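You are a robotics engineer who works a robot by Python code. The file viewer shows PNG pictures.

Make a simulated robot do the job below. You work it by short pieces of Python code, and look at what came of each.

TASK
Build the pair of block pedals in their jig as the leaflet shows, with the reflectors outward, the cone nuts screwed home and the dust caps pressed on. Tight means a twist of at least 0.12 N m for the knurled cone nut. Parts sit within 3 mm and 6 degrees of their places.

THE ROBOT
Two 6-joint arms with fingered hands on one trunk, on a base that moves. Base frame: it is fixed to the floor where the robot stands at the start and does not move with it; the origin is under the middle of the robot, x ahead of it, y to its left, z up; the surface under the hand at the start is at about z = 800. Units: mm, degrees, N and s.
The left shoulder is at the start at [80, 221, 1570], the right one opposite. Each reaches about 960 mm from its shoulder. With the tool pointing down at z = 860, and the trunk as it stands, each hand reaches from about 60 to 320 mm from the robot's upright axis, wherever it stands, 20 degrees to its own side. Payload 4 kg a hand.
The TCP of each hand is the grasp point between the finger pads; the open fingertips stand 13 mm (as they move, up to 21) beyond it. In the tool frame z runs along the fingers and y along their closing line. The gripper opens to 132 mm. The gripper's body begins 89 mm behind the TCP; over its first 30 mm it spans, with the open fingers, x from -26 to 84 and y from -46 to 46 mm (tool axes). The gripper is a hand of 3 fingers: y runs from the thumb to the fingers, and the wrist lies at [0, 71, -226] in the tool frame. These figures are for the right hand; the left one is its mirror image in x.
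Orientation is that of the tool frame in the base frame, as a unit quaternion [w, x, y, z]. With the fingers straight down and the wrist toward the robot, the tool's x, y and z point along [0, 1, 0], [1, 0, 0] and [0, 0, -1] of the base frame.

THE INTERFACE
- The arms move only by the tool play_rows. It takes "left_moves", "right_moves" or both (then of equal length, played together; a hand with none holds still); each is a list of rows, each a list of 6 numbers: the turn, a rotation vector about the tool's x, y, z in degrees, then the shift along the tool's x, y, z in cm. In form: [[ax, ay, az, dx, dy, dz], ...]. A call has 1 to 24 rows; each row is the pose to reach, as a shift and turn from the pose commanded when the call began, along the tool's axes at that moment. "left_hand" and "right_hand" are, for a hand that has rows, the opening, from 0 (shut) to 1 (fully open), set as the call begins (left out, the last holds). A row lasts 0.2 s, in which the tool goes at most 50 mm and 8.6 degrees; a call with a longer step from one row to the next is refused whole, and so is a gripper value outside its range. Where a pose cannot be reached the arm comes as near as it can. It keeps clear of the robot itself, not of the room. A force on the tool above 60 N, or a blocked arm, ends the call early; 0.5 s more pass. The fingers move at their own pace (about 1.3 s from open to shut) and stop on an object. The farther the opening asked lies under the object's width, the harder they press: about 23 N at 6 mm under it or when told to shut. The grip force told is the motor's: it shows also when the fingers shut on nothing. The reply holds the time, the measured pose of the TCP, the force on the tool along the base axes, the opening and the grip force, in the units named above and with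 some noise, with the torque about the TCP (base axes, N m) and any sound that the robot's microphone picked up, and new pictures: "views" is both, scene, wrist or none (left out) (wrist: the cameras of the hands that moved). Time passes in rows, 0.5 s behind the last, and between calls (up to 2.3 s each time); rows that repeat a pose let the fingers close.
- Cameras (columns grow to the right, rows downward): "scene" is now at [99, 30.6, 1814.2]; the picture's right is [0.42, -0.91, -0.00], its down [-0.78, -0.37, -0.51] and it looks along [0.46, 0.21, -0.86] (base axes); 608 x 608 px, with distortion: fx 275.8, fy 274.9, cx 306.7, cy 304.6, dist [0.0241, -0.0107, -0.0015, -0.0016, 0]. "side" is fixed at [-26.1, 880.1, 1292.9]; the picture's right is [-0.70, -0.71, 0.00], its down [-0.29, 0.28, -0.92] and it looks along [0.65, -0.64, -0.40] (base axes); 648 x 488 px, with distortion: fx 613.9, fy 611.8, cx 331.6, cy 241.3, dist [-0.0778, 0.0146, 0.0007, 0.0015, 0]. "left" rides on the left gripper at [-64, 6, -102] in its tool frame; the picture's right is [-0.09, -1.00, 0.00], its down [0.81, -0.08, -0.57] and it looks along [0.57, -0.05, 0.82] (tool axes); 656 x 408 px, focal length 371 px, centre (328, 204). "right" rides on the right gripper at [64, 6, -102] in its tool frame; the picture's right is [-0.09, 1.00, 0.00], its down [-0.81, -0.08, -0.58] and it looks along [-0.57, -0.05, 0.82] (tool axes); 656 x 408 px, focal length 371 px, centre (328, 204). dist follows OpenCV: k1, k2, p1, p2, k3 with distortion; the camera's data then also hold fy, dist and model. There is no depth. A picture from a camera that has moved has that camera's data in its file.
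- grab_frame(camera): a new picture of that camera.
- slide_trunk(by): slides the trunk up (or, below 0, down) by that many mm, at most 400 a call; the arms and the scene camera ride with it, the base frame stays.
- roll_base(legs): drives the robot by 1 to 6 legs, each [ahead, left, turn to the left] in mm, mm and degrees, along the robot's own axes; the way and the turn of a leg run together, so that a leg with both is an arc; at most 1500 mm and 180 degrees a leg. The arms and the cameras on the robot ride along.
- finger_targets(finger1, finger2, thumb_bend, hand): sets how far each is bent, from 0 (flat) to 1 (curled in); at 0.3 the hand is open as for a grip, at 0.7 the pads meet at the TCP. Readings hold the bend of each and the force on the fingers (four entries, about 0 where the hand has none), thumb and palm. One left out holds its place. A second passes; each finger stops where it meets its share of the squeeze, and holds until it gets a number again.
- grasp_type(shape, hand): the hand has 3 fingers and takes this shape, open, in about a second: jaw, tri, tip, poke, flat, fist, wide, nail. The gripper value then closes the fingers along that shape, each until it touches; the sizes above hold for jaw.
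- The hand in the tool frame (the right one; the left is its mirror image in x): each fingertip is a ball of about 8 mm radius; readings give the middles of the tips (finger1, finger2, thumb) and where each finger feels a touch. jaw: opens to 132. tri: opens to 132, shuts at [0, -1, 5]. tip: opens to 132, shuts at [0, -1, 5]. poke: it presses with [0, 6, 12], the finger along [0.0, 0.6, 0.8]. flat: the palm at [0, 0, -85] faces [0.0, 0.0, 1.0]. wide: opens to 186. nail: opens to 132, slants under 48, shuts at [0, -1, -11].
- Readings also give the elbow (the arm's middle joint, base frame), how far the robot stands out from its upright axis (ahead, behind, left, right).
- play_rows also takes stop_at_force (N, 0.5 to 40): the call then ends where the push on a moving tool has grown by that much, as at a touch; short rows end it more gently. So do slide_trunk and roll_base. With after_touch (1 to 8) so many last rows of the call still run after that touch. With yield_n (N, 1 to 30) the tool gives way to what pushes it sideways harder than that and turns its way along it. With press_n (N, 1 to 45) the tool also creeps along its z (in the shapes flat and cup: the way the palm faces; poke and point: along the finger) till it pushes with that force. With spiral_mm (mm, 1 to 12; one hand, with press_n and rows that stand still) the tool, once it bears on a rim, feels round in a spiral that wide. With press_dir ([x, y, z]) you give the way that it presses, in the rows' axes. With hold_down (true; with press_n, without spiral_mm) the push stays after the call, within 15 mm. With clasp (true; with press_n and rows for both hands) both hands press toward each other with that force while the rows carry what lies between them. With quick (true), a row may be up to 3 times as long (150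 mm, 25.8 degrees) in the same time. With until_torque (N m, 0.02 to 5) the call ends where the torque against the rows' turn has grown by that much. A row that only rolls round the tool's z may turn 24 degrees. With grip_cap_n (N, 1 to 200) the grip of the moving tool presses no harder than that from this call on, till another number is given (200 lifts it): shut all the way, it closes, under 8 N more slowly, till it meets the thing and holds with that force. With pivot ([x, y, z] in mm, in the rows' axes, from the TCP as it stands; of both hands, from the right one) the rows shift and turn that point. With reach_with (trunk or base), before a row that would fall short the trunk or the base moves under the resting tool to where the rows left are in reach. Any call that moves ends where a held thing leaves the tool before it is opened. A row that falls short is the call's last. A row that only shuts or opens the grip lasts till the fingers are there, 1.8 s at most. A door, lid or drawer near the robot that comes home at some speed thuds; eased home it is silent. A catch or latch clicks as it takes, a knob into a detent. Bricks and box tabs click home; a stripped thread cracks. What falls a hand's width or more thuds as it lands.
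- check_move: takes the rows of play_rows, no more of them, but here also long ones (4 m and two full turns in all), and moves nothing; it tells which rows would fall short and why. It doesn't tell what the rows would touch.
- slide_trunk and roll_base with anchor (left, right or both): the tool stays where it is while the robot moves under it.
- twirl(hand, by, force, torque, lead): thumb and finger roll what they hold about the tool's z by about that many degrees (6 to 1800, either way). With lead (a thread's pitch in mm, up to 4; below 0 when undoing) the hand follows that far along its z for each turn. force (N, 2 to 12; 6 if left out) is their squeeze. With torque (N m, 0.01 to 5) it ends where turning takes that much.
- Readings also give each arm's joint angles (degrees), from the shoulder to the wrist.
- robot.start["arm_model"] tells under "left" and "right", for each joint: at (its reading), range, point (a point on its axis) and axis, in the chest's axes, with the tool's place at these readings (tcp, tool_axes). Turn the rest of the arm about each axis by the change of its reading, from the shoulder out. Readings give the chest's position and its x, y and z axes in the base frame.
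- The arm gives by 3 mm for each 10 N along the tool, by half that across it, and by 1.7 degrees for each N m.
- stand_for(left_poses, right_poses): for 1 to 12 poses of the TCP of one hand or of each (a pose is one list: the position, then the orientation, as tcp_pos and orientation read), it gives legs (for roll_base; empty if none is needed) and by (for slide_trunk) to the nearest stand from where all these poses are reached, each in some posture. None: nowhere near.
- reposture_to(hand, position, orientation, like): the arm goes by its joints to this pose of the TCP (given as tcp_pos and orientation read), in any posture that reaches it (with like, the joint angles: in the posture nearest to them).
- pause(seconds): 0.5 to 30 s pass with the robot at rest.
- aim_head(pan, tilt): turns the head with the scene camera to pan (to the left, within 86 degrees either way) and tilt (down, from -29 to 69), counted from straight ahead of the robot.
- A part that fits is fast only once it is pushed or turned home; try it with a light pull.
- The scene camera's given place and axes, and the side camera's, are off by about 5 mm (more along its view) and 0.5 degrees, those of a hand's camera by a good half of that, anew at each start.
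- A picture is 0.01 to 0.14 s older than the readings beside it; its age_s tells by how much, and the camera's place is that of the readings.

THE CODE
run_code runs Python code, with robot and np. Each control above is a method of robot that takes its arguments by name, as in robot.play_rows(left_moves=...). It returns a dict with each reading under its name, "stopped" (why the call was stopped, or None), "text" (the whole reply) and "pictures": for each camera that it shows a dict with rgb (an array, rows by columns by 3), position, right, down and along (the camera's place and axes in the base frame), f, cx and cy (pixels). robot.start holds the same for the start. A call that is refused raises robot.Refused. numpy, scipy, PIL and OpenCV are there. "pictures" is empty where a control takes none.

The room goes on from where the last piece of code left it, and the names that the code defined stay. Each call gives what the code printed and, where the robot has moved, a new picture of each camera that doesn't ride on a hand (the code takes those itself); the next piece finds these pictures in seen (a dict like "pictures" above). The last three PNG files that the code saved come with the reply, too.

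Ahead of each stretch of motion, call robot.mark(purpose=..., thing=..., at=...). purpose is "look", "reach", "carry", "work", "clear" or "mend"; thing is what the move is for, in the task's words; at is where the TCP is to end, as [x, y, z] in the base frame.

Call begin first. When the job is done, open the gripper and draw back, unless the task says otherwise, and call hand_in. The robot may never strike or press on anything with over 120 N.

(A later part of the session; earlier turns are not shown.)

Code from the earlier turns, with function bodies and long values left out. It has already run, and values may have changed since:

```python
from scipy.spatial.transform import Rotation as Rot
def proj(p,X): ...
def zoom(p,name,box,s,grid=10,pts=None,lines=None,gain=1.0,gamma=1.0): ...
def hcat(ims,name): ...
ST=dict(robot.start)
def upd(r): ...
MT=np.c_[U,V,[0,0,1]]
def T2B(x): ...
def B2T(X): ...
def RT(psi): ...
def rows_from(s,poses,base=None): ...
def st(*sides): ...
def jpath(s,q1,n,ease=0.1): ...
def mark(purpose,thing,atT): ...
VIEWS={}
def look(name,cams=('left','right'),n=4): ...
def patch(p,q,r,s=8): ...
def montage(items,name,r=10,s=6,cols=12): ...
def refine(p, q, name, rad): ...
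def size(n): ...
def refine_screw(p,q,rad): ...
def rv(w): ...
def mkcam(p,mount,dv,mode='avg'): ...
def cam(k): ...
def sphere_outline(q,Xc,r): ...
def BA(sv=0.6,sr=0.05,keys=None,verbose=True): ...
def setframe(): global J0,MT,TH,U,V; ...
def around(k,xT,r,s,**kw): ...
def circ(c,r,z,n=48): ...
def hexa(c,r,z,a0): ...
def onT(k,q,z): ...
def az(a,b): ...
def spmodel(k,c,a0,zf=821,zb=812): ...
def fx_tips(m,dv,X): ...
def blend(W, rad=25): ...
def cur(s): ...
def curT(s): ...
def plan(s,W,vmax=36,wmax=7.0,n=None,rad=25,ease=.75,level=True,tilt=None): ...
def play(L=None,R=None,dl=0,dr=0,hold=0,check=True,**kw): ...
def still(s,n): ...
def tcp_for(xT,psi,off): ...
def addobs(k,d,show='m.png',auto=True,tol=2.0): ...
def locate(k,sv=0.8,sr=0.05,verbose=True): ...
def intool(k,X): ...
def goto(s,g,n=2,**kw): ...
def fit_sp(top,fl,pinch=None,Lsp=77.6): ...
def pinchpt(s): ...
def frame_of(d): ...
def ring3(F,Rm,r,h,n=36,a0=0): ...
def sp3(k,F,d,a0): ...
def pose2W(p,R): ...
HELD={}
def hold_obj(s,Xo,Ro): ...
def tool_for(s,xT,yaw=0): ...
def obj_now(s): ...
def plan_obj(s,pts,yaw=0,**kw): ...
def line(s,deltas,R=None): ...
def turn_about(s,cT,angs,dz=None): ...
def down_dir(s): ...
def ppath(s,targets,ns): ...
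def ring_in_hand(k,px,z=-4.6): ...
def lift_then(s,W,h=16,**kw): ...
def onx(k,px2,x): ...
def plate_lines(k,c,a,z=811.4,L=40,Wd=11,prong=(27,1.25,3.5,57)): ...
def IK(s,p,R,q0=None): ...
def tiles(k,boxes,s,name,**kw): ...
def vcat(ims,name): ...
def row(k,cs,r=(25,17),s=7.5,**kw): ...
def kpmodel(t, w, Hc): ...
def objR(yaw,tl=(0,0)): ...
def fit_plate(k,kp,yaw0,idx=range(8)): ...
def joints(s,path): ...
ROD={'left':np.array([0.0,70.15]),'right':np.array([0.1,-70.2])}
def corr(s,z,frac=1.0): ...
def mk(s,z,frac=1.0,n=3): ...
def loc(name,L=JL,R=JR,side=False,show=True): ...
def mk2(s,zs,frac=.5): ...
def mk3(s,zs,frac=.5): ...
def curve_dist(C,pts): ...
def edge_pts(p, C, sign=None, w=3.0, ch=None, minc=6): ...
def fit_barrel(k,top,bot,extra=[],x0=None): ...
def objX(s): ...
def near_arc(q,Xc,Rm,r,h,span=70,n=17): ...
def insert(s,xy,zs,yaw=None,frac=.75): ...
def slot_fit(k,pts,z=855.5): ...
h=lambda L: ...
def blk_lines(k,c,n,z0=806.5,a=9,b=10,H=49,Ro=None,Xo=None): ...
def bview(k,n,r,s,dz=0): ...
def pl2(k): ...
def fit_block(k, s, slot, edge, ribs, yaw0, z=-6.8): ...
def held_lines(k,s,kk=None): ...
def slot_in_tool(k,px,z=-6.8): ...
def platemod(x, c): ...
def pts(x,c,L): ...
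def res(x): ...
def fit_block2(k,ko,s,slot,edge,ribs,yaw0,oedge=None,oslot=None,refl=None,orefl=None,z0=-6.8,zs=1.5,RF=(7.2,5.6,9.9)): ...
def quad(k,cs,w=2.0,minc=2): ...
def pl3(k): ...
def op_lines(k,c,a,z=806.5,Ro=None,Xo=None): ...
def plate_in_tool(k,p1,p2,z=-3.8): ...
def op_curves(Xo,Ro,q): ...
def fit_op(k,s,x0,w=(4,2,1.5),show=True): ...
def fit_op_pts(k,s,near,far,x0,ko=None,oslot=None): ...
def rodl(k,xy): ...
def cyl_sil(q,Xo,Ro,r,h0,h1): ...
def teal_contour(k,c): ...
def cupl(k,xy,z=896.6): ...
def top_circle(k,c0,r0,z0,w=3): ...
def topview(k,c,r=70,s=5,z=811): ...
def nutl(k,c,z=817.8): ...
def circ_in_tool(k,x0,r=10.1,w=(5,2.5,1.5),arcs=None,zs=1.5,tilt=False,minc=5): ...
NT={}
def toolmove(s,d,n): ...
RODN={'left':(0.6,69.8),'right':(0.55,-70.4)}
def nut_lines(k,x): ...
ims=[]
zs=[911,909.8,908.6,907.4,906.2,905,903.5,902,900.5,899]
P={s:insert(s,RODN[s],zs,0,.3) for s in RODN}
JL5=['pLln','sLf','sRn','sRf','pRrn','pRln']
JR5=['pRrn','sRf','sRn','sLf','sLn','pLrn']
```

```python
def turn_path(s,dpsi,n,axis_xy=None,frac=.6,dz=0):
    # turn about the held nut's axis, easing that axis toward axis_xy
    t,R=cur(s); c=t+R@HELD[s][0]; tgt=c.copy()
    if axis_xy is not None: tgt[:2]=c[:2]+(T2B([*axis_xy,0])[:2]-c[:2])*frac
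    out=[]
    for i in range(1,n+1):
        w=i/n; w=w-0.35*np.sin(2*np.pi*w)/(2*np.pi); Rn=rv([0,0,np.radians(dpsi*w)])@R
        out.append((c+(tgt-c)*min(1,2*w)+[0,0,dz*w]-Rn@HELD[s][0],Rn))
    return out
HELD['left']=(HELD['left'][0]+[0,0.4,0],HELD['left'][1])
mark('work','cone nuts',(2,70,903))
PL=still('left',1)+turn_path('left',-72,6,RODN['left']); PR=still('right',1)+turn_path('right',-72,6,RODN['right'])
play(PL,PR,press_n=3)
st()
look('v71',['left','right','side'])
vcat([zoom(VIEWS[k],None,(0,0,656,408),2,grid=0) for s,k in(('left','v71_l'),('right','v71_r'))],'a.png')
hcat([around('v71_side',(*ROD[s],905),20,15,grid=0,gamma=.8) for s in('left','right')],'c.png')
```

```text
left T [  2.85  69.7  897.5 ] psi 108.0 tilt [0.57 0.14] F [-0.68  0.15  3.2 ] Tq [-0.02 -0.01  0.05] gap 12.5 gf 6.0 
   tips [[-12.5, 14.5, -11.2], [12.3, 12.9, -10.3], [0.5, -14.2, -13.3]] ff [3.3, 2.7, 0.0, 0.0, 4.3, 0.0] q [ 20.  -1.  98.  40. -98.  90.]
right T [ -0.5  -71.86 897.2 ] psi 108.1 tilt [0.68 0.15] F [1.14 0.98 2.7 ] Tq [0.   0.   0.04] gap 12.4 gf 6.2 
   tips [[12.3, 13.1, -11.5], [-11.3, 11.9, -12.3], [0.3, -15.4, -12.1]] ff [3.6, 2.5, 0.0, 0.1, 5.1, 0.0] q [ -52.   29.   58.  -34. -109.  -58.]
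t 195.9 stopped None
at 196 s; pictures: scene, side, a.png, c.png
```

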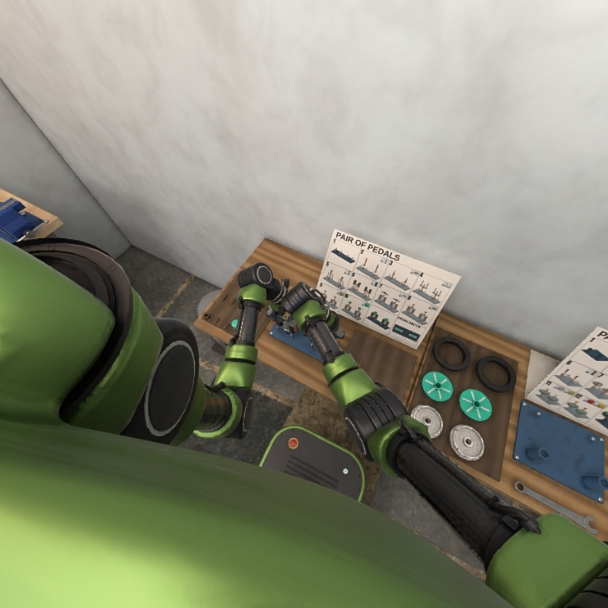

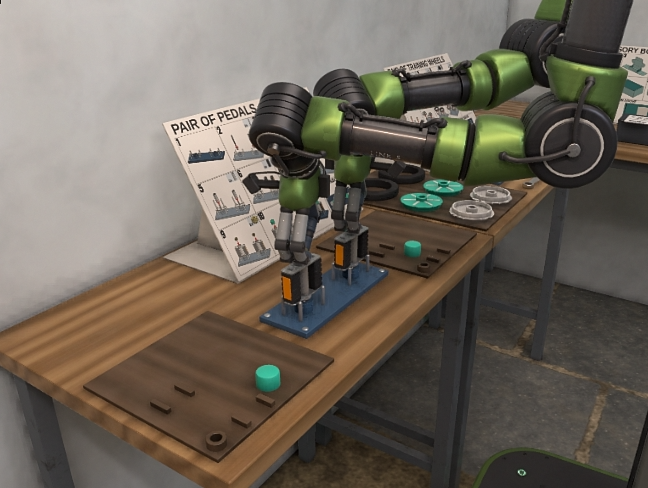

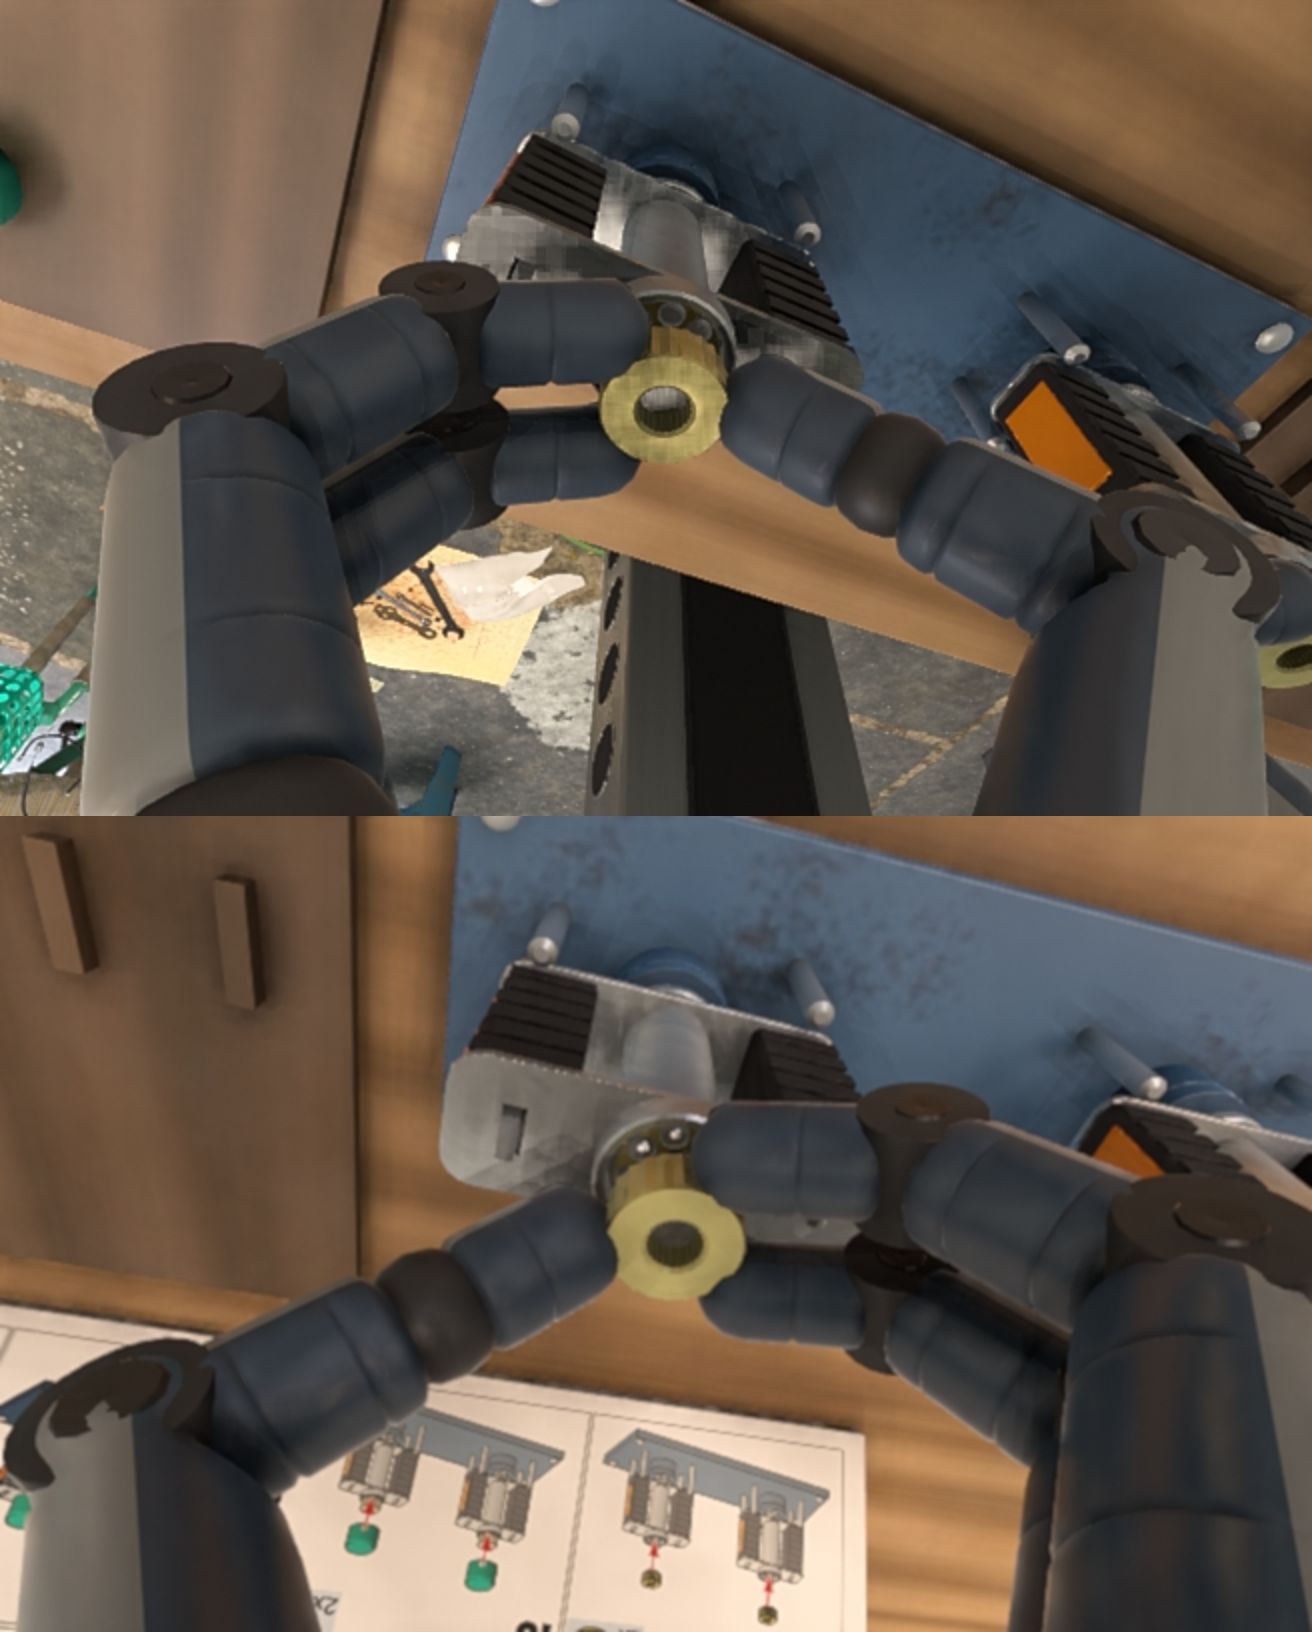

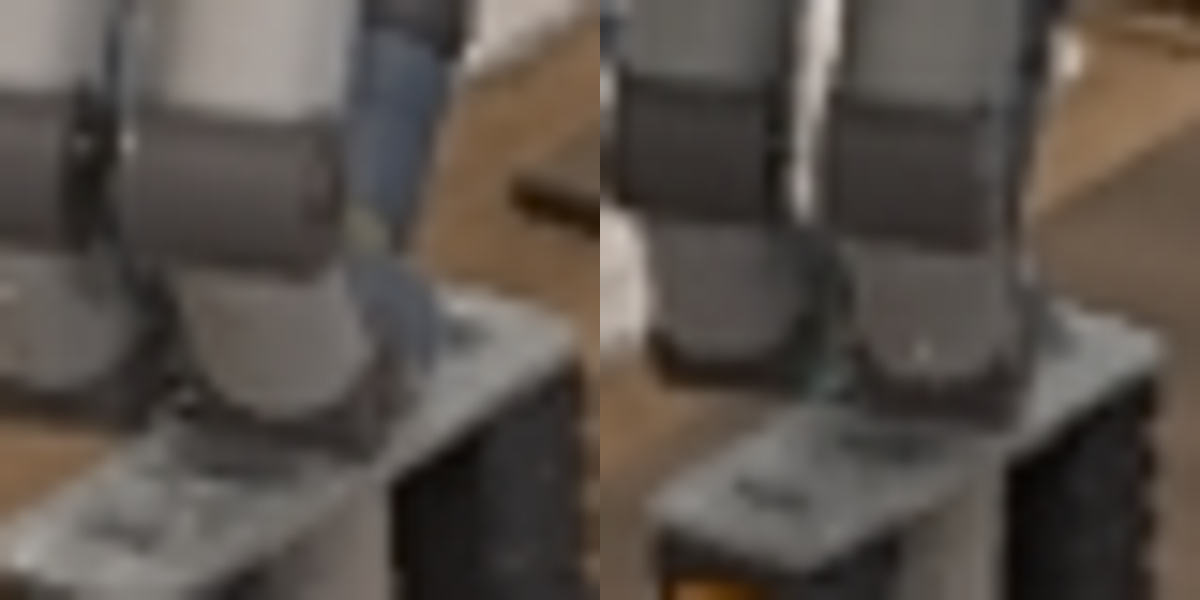

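```python
print(ST['left_touch'],ST['right_touch'])
it=addobs('v71_l',{'pLlf':(567,125),'pLrf':(808,234),'pRlf':(1076,353),'pRrf':(1250,428),'sRf':(1274,337)}); locate('v71_l')
it+=addobs('v71_r',{'pRrn':(543,949-816),'pRln':(821,1013-816),'pLrn':(1154,1084-816)}); locate('v71_r')
montage(it,'m.png',r=14,s=3.5,cols=13)
NT2={}
ims=[]
for s,k in(('left','v71_l'),('right','v71_r')):
    x,C=circ_in_tool(k,NT[s],w=(3,2,1.2),zs=.5); NT2[s]=x[:3]; t,R=cam(k)['tool']; Xc=B2T(t+R@x[:3]); print(s,'nut top',Xc)
    ims.append(zoom(VIEWS[k],None,(285,130,390,250),6,gamma=.7,lines=nut_lines(k,x)[:3]+cupl(k,Xc[:2])[:1]+rodl(k,Xc[:2])[:1]))
hcat(ims,'a.png')
```

```text
[[-8.7, 9.5, -12.7], [6.1, 8.3, -11.3], [1.2, -8.1, -12.4]] [[7.7, 8.5, -11.2], [-7.3, 8.1, -12.3], [-0.2, -7.9, -13.0]]
v71_l tool [  2.37  69.59 897.33] | reading-vision [0.48 0.1  0.17] camdata-vision [-0.29 -0.38 -0.32] rot [ 0.01 -0.01  0.03] 
   res {'pLlf': (-0.2, 0.5), 'pLrf': (0.1, -0.5), 'pRlf': (0.4, 0.4), 'pRrf': (-2.2, 0.0), 'sRf': (0.4, -0.6)}
v71_r tool [  0.3  -71.31 896.69] | reading-vision [-0.8  -0.55  0.51] camdata-vision [-0.72 -0.28  0.04] rot [ 0.   -0.   -0.03] 
   res {'pRrn': (-0.1, 0.1), 'pRln': (0.9, -1.1), 'pLrn': (-0.5, 0.9)}
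v71_l [  1.34   1.41 -14.49  -0.     0.  ] rms 0.45
left nut top [  0.51  70.48 911.81]
v71_r [ -1.32   1.17 -13.99  -0.    -0.  ] rms 0.25
right nut top [  1.06 -69.86 910.69]
at 196 s; pictures: m.png, a.png
```

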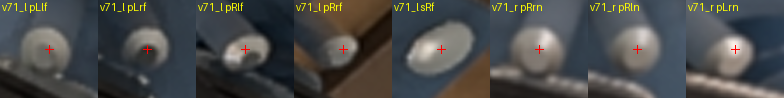

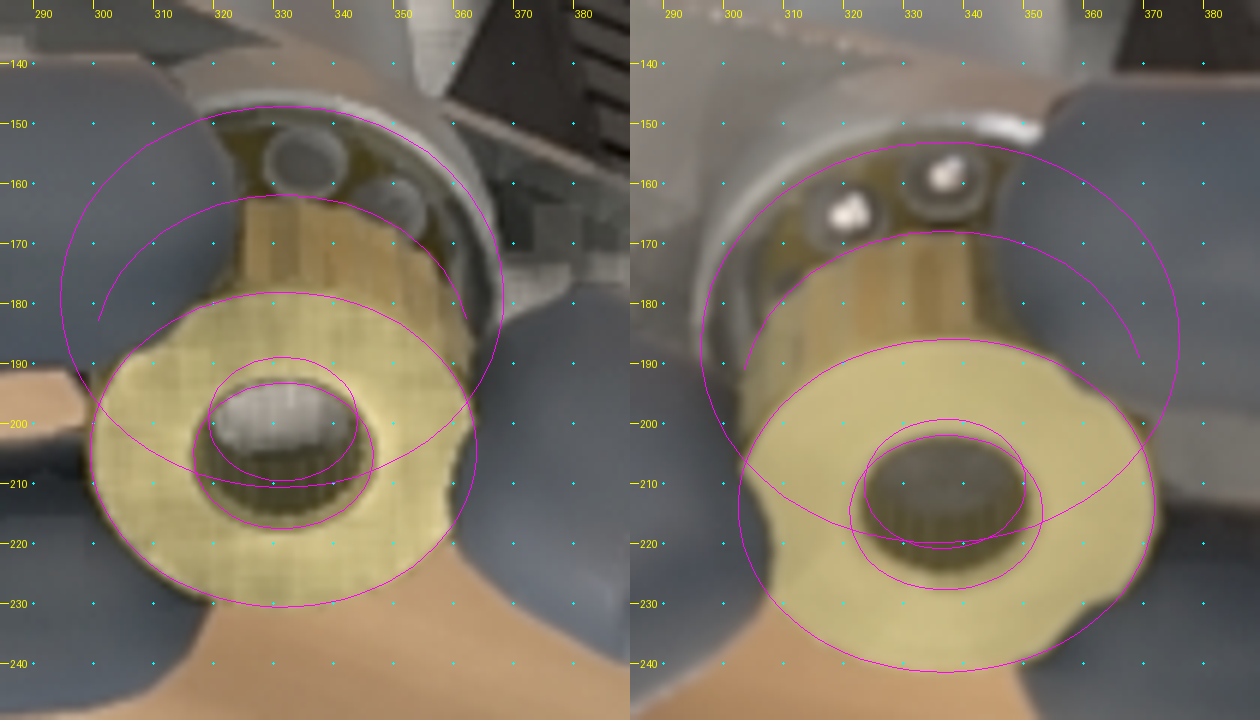

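```python
mark('work','cone nuts',(2,70,896))
r=upd(robot.twirl(hand='left',by=360,force=6,torque=0.15,lead=1.25))
print([l for l in r['text'].split('\n') if not l.startswith(('left_','right_','left j','right j','trunk travel','robot x','stands out','chest','head pan'))]); print([k for k in r if not k.startswith(('left_','right_'))])
st()
look('v72',['left','right','side'])
zoom(VIEWS['v72_l'],'a.png',(0,0,656,408),2,grid=0)
```

```text
['time_s: 246.3', 'fingers rolled: 360.0', 'strokes: 6']
['stopped', 'text', 'time_s', 'trunk travel left (down, up)', 'robot x, y, heading', 'stands out', 'chest position', 'chest axes', 'head pan, tilt', 'fingers rolled', 'strokes', 'pictures']
left T [  2.92  68.15 895.5 ] psi 97.9 tilt [1.52 0.86] F [-0.21 -0.98  0.1 ] Tq [-0.   -0.02  0.01] gap 19.2 gf 0.1 
   tips [[-12.0, 17.6, -10.4], [11.3, 16.7, -11.0], [0.1, -18.8, -12.2]] ff [0.1, 0.1, 0.1, 0.0, 0.1, 0.0] q [  20.    0.   97.   40. -103.   82.]
right T [ -0.17 -72.24 897.3 ] psi 108.0 tilt [0.57 0.14] F [-1.27  0.28  2.5 ] Tq [ 0.03 -0.01 -0.01] gap 11.8 gf 5.5 
   tips [[12.3, 13.1, -11.5], [-11.5, 11.6, -11.7], [0.3, -15.4, -12.1]] ff [3.4, 3.0, 0.0, 0.1, 4.9, 0.0] q [ -51.   29.   58.  -34. -109.  -58.]
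t 246.3 stopped None
at 246 s; pictures: scene, side, a.png
```

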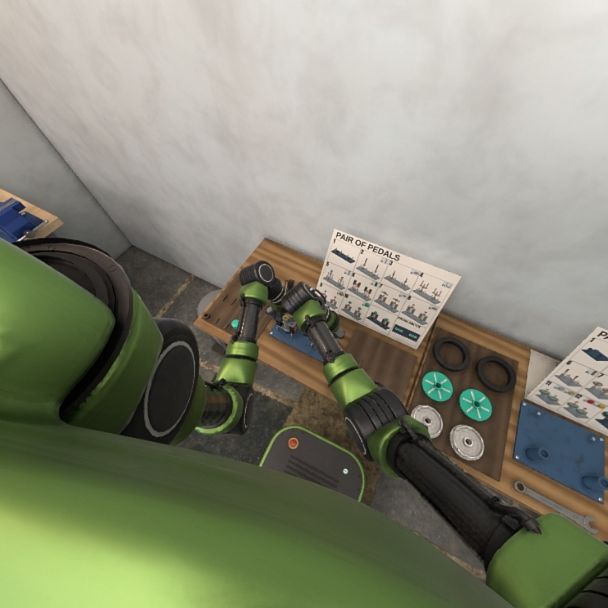

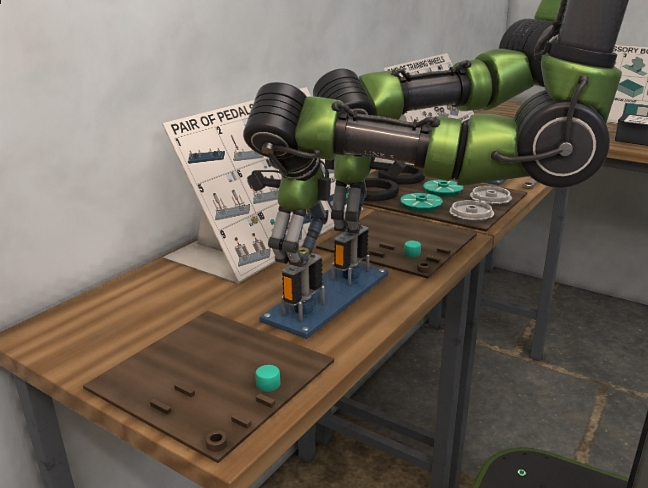

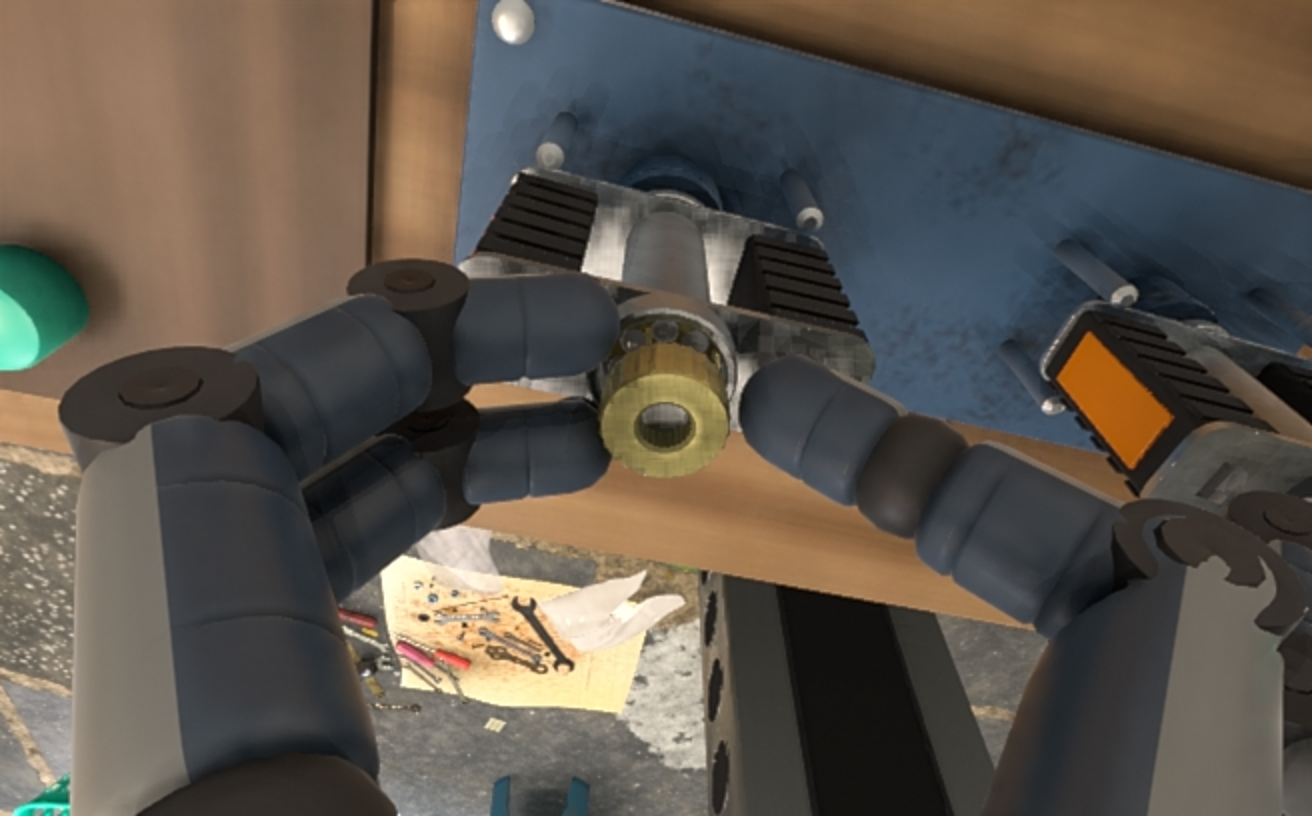

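```python
it=addobs('v72_l',{'pLlf':(550,155),'pLrf':(810,217),'pRlf':(1125,294),'sLf':(513,20),'pRln':(1052,406)}); locate('v72_l')
def nut_height(k,s,x0=None,show=True):
    q=cam(k); t,R=q['tool']; x0=x0 if x0 is not None else intool(k,T2B([*RODN[s],911]))
    x,C=circ_in_tool(k,x0,w=(6,3,1.5),zs=3); Xc=t+R@x[:3]
    # cup rim near arc: only its height is free, coaxial with the nut
    Ro=MT; h=-15.
    hs=np.arange(-22,-7,.1); g=VIEWS[k]['rgb'].astype(float).mean(2)
    return x,B2T(Xc)
ims=[]
for k in('v71_l','v72_l'):
    x,Xc=nut_height(k,'left',x0=(1.3,1.4,-14) if k=='v71_l' else (3,1.2,-14)); print(Xc)
    c=proj(cam(k),T2B(Xc)); ims.append(zoom(VIEWS[k],None,(c[0]-42,c[1]-68,c[0]+42,c[1]+32),7.5,gamma=.7,lines=[proj(cam(k),circ(Xc[:2],10.1,Xc[2])),proj(cam(k),circ(Xc[:2],4,Xc[2]-6)),proj(cam(k),circ(Xc[:2],12.85,Xc[2]-16.5))]))
hcat(ims,'a.png')
```

```text
v72_l tool [  2.95  68.95 895.6 ] | reading-vision [-0.03 -0.8  -0.1 ] camdata-vision [-0.36  0.46 -0.89] rot [-0.01 -0.01 -0.01] 
   res {'pLlf': (-0.5, -0.1), 'pLrf': (-0.7, 0.6), 'pRlf': (-0.1, 0.8), 'sLf': (1.0, -0.4), 'pRln': (0.6, -1.2)}
v71_l [  1.46   1.43 -14.31  -0.     0.  ] rms 0.42
[  0.39  70.46 911.63]
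v72_l [  3.32   1.09 -16.03  -0.     0.  ] rms 0.37
[ -0.92  69.31 911.53]
at 246 s; pictures: a.png
```

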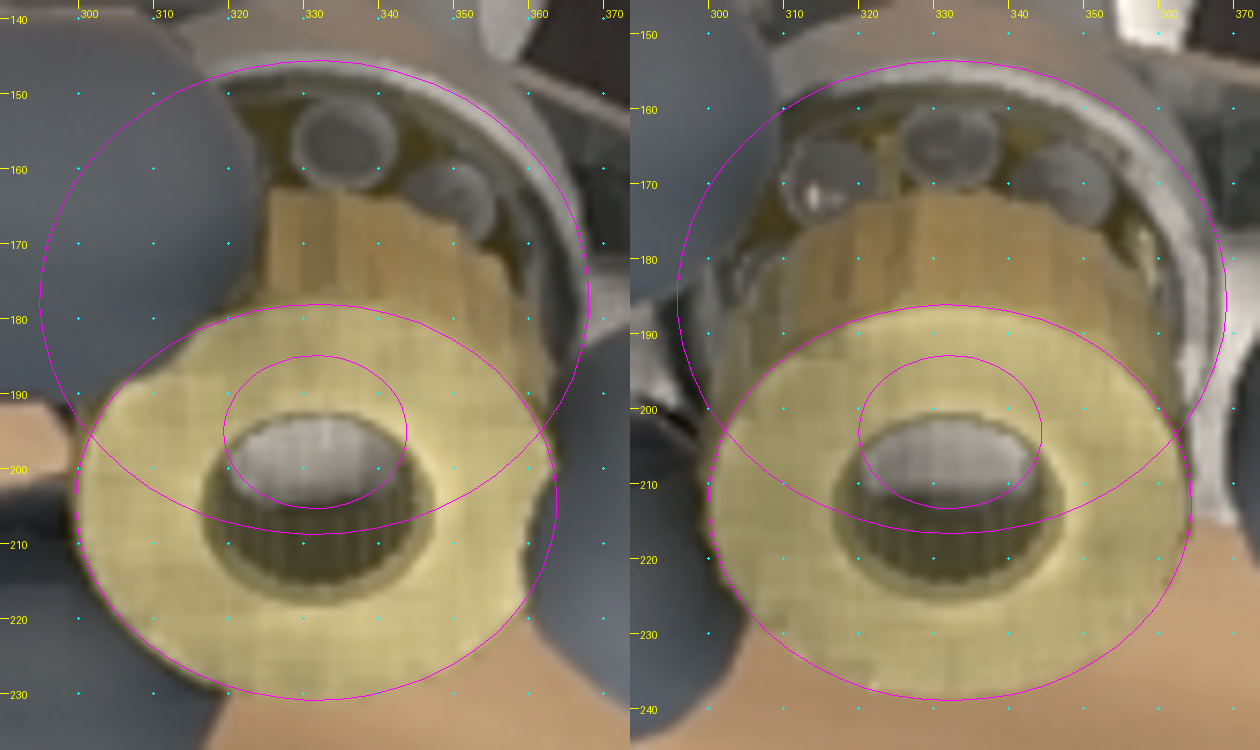

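```python
hcat([zoom(VIEWS['v71_l'],None,(300,60,380,125),8,gamma=.7,grid=0),zoom(VIEWS['v72_l'],None,(295,65,375,130),8,gamma=.7,grid=0)],'a.png')
hcat([zoom(VIEWS['v71_r'],None,(297,55,377,120),8,gamma=.7,grid=0),zoom(VIEWS['v72_r'],None,(297,55,377,120),8,gamma=.7,grid=0)],'b.png')
print(sorted(VIEWS.keys(),key=lambda k:(len(k.split('_')[0]),k)))
for k in VIEWS:
    if k.endswith(('_l','_r')):
        q=cam(k)
        for s in ROD:
            X_=T2B([*ROD[s],825]); p=proj(q,X_); d=X_-q['position']
            if 20<p[0]<636 and 20<p[1]<388 and d@q['along']>0 and np.linalg.norm(d)<260 and int(''.join(c for c in k.split('_')[0] if c.isdigit()) or 0)<22: print(k,s,np.round(p),round(np.linalg.norm(d)),round(np.degrees(np.arcsin(-d[2]/np.linalg.norm(d)))))
```

```text
['v0_l', 'v0_r', 'v0_side', 'v1_l', 'v1_r', 'v1_scene', 'v1_side', 'v2_l', 'v2_r', 'v3_l', 'v3_r', 'v3_scene', 'v3_side', 'v4_l', 'v4_r', 'v5_l', 'v5_r', 'v6_l', 'v6_r', 'v6_side', 'v7_l', 'v7_r', 'v7_side', 'v8_l', 'v8_r', 'v8_side', 'v9_l', 'v9_r', 'v9_side', 'v10_r', 'v10_side', 'v11_r', 'v11_side', 'v12_r', 'v12_side', 'v13_r', 'v13_side', 'v14_r', 'v14_side', 'v15_l', 'v15_r', 'v15_side', 'v16_l', 'v16_r', 'v17_l', 'v17_r', 'v18_l', 'v18_r', 'v18_side', 'v19_l', 'v19_r', 'v20_l', 'v20_r', 'v21_l', 'v21_r', 'v21_side', 'v22_l', 'v22_r', 'v23_l', 'v23_r', 'v24_l', 'v24_r', 'v24_side', 'v25_l', 'v25_r', 'v25_side', 'v26_l', 'v26_r', 'v26_side', 'v27_l', 'v27_r', 'v28_l', 'v28_r', 'v29_l', 'v29_r', 'v29_side', 'v30_l', 'v30_r', 'v30_side', 'v31_l', 'v31_r', 'v31_side', 'v32_l', 'v32_r', 'v33_l', 'v33_r', 'v33_side', 'v34_l', 'v34_r', 'v34_side', 'v35_l', 'v35_r', 'v35_scene', 'v35_side', 'v36_l', 'v36_r', 'v36_side', 'v37_l', 'v37_r', 'v38_l', 'v38_r', 'v39_l', 'v39_r', 'v39_side', 'v40_l', 'v40_r', 'v40_side',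 'v41_l', 'v41_r', 'v41_side', 'v42_l', 'v42_r', 'v42_side', 'v43_l', 'v43_r', 'v43_side', 'v44_l', 'v44_r', 'v45_l', 'v45_r', 'v46_l', 'v46_r', 'v46_side', 'v47_l', 'v47_r', 'v47_side', 'v48_l', 'v48_r', 'v48_side', 'v49_l', 'v49_r', 'v49_side', 'v50_l', 'v50_r', 'v50_side', 'v51_l', 'v51_r', 'v52_l', 'v52_r', 'v53_l', 'v53_r', 'v53_side', 'v54_l', 'v54_r', 'v54_side', 'v55_r', 'v56_l', 'v56_r', 'v56_side', 'v57_l', 'v57_r', 'v57_side', 'v58_l', 'v58_r', 'v58_side', 'v59_l', 'v59_r', 'v59_side', 'v60_l', 'v60_r', 'v61_l', 'v61_r', 'v62_l', 'v62_r', 'v62_side', 'v63_l', 'v63_r', 'v64_l', 'v64_r', 'v64_side', 'v65_l', 'v65_r', 'v65_side', 'v66_l', 'v66_r', 'v66_side', 'v67_l', 'v67_r', 'v68_l', 'v68_r', 'v69_l', 'v69_r', 'v69_side', 'v70_l', 'v70_r', 'v70_side', 'v71_l', 'v71_r', 'v71_side', 'v72_l', 'v72_r', 'v72_side']
v4_r right [207. 292.] 239 39
v5_r right [207. 290.] 239 39
v6_l left [336.  85.] 200 73
v7_l left [347. 101.] 191 74
v8_l left [341. 114.] 174 72
v8_l right [334. 325.] 254 41
v9_l left [508. 235.] 205 44
v9_r left [361. 304.] 259 43
v9_r right [319.  99.] 184 75
v10_r left [364. 323.] 249 40
v10_r right [319. 110.] 169 73
v11_r left [227. 324.] 243 40
v11_r right [319. 114.] 164 72
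v12_r left [273. 316.] 250 37
v12_r right [327. 108.] 167 65
v13_r left [276. 322.] 247 35
v13_r right [329. 108.] 167 59
v14_r left [276. 319.] 247 37
v14_r right [331. 112.] 160 69
v18_l left [335.  94.] 204 71
v18_r right [331.  99.] 196 71
v19_l left [338. 107.] 194 69
v19_r right [327. 106.] 185 70
v20_l left [337. 152.] 145 63
v20_l right [518. 320.] 233 34
v20_r left [329. 387.] 231 29
v20_r right [325. 167.] 127 61
at 246 s; pictures: a.png, b.png
```

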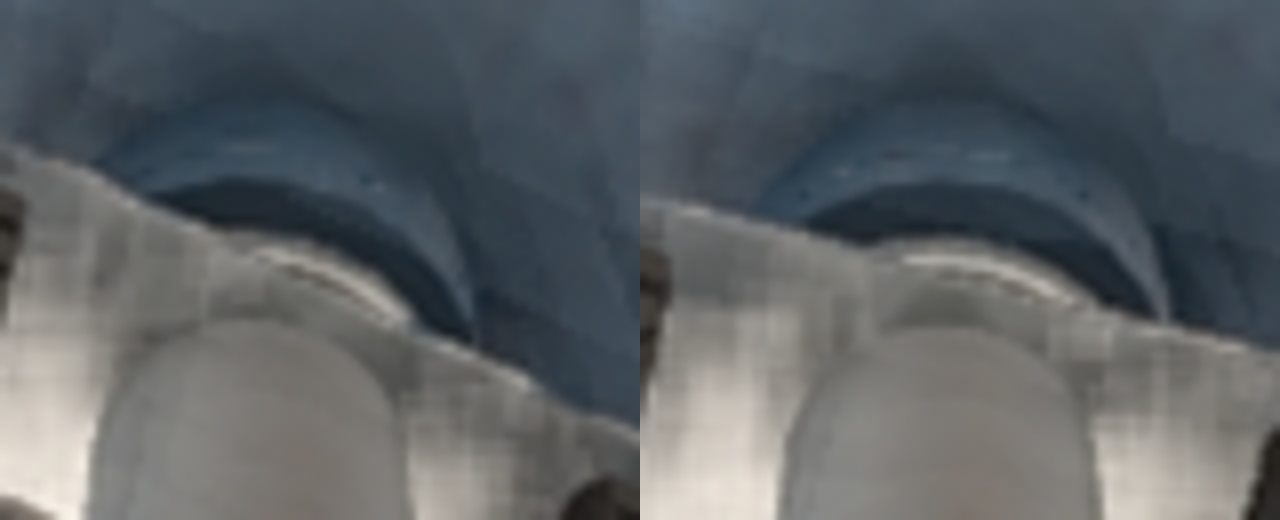

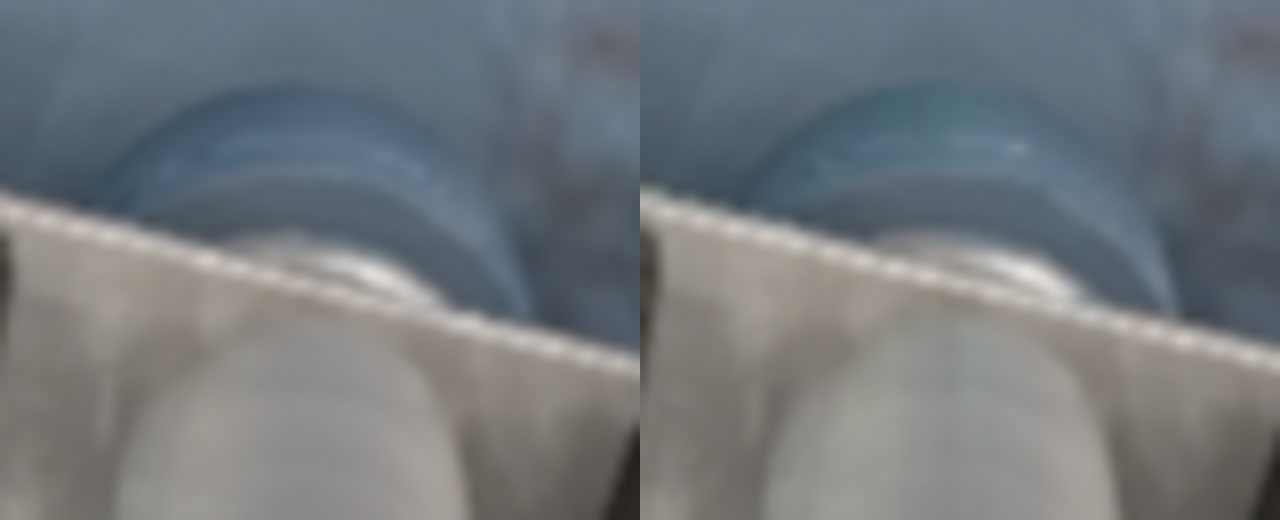

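```python
ims=[around(k,(*ROD[s],825),r,s_,grid=0,gamma=.7) for k,s,r,s_ in(('v6_l','left',40,5),('v7_l','left',40,5),('v8_l','left',40,5))]
a=hcat(ims,'t.png')
ims=[around(k,(*ROD[s],825),r,s_,grid=0,gamma=.7) for k,s,r,s_ in(('v9_l','left',40,5),('v9_r','left',30,6.66),('v18_l','left',40,5))]
b=hcat(ims,'t.png')
ims=[around(k,(*ROD[s],825),r,s_,grid=0,gamma=.7) for k,s,r,s_ in(('v4_r','right',30,6.66),('v14_r','right',40,5),('v18_r','right',40,5))]
c=hcat(ims,'t.png')
vcat([a,b,c],'a.png')
hcat([around(k,(*ROD['left'],845),45,7,grid=0,gamma=.7) for k in('v6_side','v15_side')],'b.png')
```

```text
at 246 s; pictures: t.png, a.png, b.png
```

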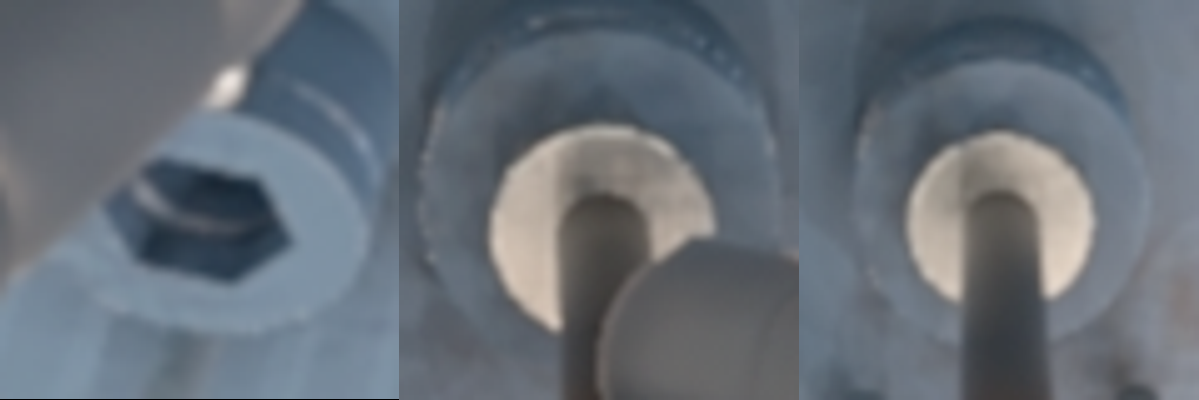

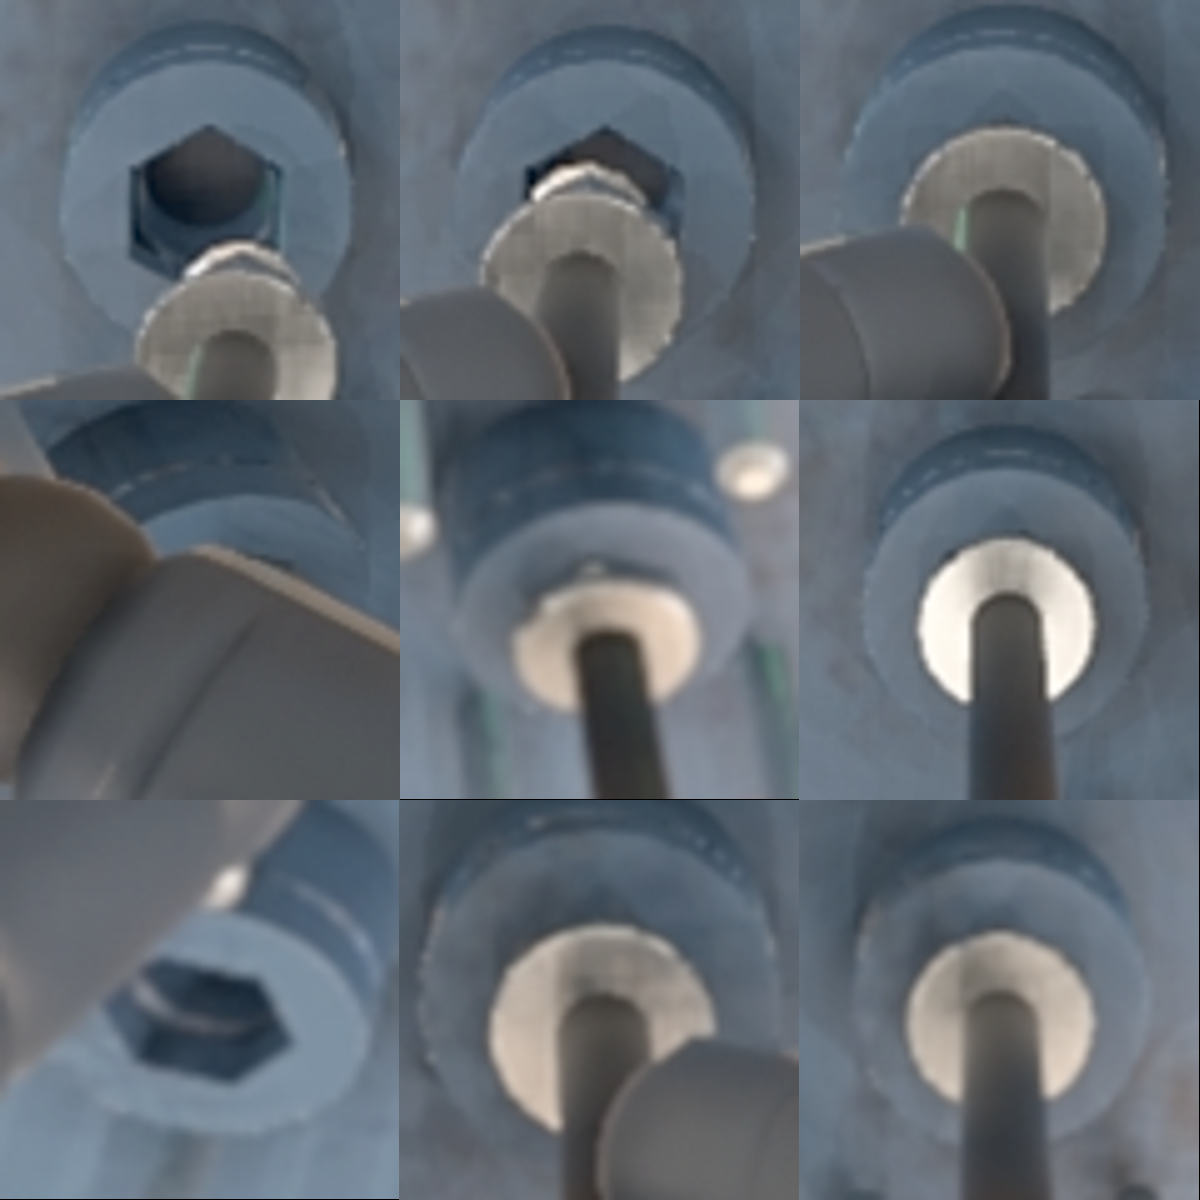

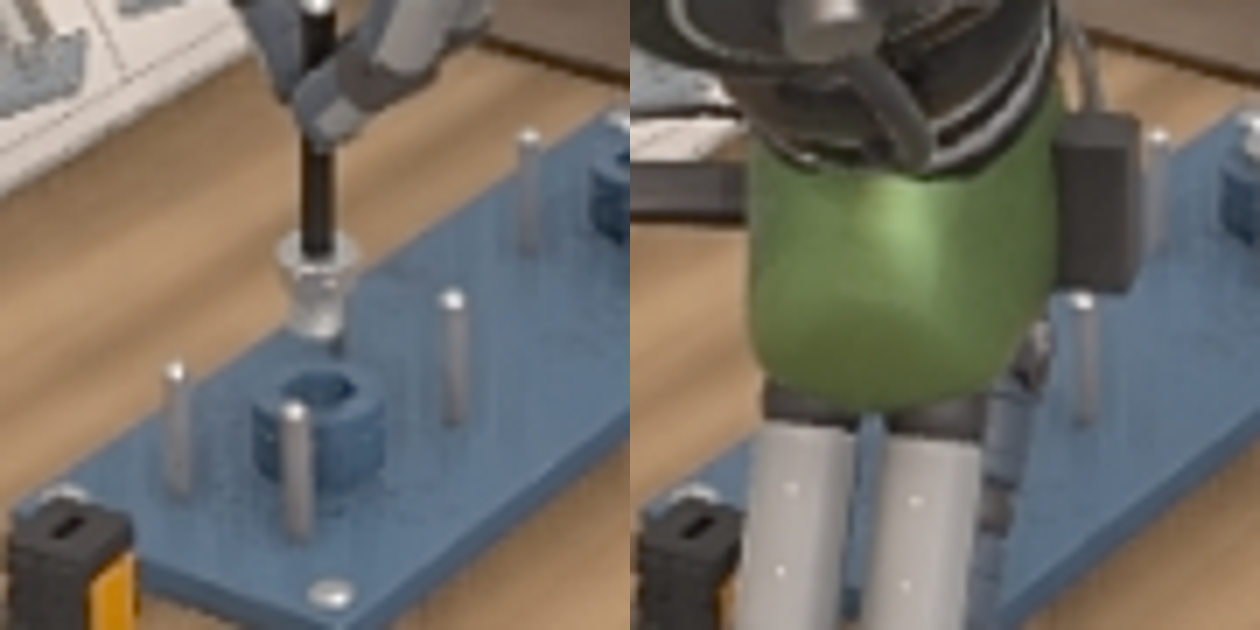

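```python
it=addobs('v72_r',['pRrn','pRln','pLrn']); locate('v72_r')
AX={'left':(0.1,70.1),'right':(0.3,-70.2)}
OFF={'left':np.array([1.2,1.5,0]),'right':np.array([-1.1,1.4,0])}
def swing(s,psi1,z1,n,axis=None):
    # free swing about the nut axis to heading psi1, ending level at TCP height z1
    t,R=cur(s); c=curT(s); a0=t+R@OFF[s]; a1=T2B([*(axis or AX[s]),z1]); E0=Rot.from_matrix(R@RT(c[3]).T).as_rotvec(); out=[]
    for i in range(1,n+1):
        w=i/n; w=w-0.25*np.sin(2*np.pi*w)/(2*np.pi); Rn=rv(E0*(1-w))@RT(c[3]+(psi1-c[3])*w); out.append((a0+(a1-a0)*w-Rn@OFF[s],Rn))
    return out
mark('work','cone nuts',(2,70,897))
play(still('left',1)+swing('left',180,897.5,5),still('right',1)+swing('right',184,897.2,5),left_hand=.22,right_hand=.22)
st()
def nutview(name,side=False):
    loc(name,JL5,JR5,show=False,side=side); ims=[]; out={}
    for s,c in(('left','_l'),('right','_r')):
        k=name+c; x,C=circ_in_tool(k,intool(k,T2B([*AX[s],NZ[s]])),w=(7,3,1.5),zs=3); t,R=cam(k)['tool']; Xc=B2T(t+R@x[:3]); out[s]=(x[:3],Xc); print(s,'nut top',Xc)
        p=proj(cam(k),T2B(Xc)); ims.append(zoom(VIEWS[k],None,(p[0]-44,p[1]-68,p[0]+44,p[1]+34),7,gamma=.7,lines=[proj(cam(k),circ(Xc[:2],10.1,Xc[2]))]+[near_arc(cam(k),T2B(Xc),MT,12.85,-h,span=25) for h in(17,15,13,11)]))
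    hcat(ims,'a.png'); return out
NZ={'left':911.5,'right':911}
nv=nutview('v73',side=True)
hcat([around('v73_side',(*ROD[s],905),20,15,grid=0,gamma=.8) for s in('left','right')],'c.png')
```

```text
v72_r tool [  1.21 -71.75 897.33] | reading-vision [-1.38 -0.49 -0.03] camdata-vision [-1.28 -0.15 -0.59] rot [-0.01 -0.01  0.02] 
   res {'pRrn': (-0.2, 0.4), 'pRln': (0.3, -0.0), 'pLrn': (-0.1, -0.3)}
left T [  1.57  70.39 899.  ] psi 180.2 tilt [-0.02 -0.16] F [-0.16  0.65 -0.7 ] Tq [-0.02  0.02 -0.01] gap 29.2 gf 0.1 
   tips [[-11.6, 22.3, -10.9], [11.7, 22.3, -11.0], [-0.4, -24.4, -11.9]] ff [0.0, 0.0, 0.1, 0.0, 0.1, 0.0] q [ 13. -11. 108.  12. -59. 162.]
right T [  0.17 -70.68 895.8 ] psi 183.9 tilt [ 0.05 -0.41] F [ 0.33  1.05 -0.8 ] Tq [-0.01 -0.01  0.  ] gap 28.2 gf 0.1 
   tips [[12.3, 22.5, -11.1], [-12.5, 21.7, -11.2], [0.6, -23.0, -11.9]] ff [0.0, 0.0, 0.0, 0.1, 0.0, 0.1] q [ -51.   14.   80.  -32.  -69. -125.]
t 249.0 stopped None
v73_l tool [  1.78  69.45 897.14] | reading-vision [-0.22  0.93  1.86] camdata-vision [-0.12  1.09  0.04] rot [ 0.02  0.01 -0.02] 
   res {'pLln': (0.1, 0.1), 'sRn': (-0.6, -0.5), 'sRf': (-0.4, -0.5), 'pRrn': (0.4, 0.2), 'pRln': (0.2, 0.3)}
v73_r tool [  0.85 -71.59 894.69] | reading-vision [-0.68  0.91  1.11] camdata-vision [-0.41 -0.96 -0.16] rot [-0.    0.01  0.06] 
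   res {'pRrn': (-0.8, 0.0), 'sLf': (0.1, -0.9), 'sLn': (0.4, 0.5), 'pLrn': (0.3, 0.0)}
v73_l [  2.92   0.67 -11.65   0.    -0.  ] rms 0.29
left nut top [  1.12  66.6  908.8 ]
v73_r [ -0.75  -0.31 -17.83   0.    -0.  ] rms 0.68
right nut top [  1.08 -70.69 912.52]
at 249 s; pictures: scene, side, a.png, c.png
```

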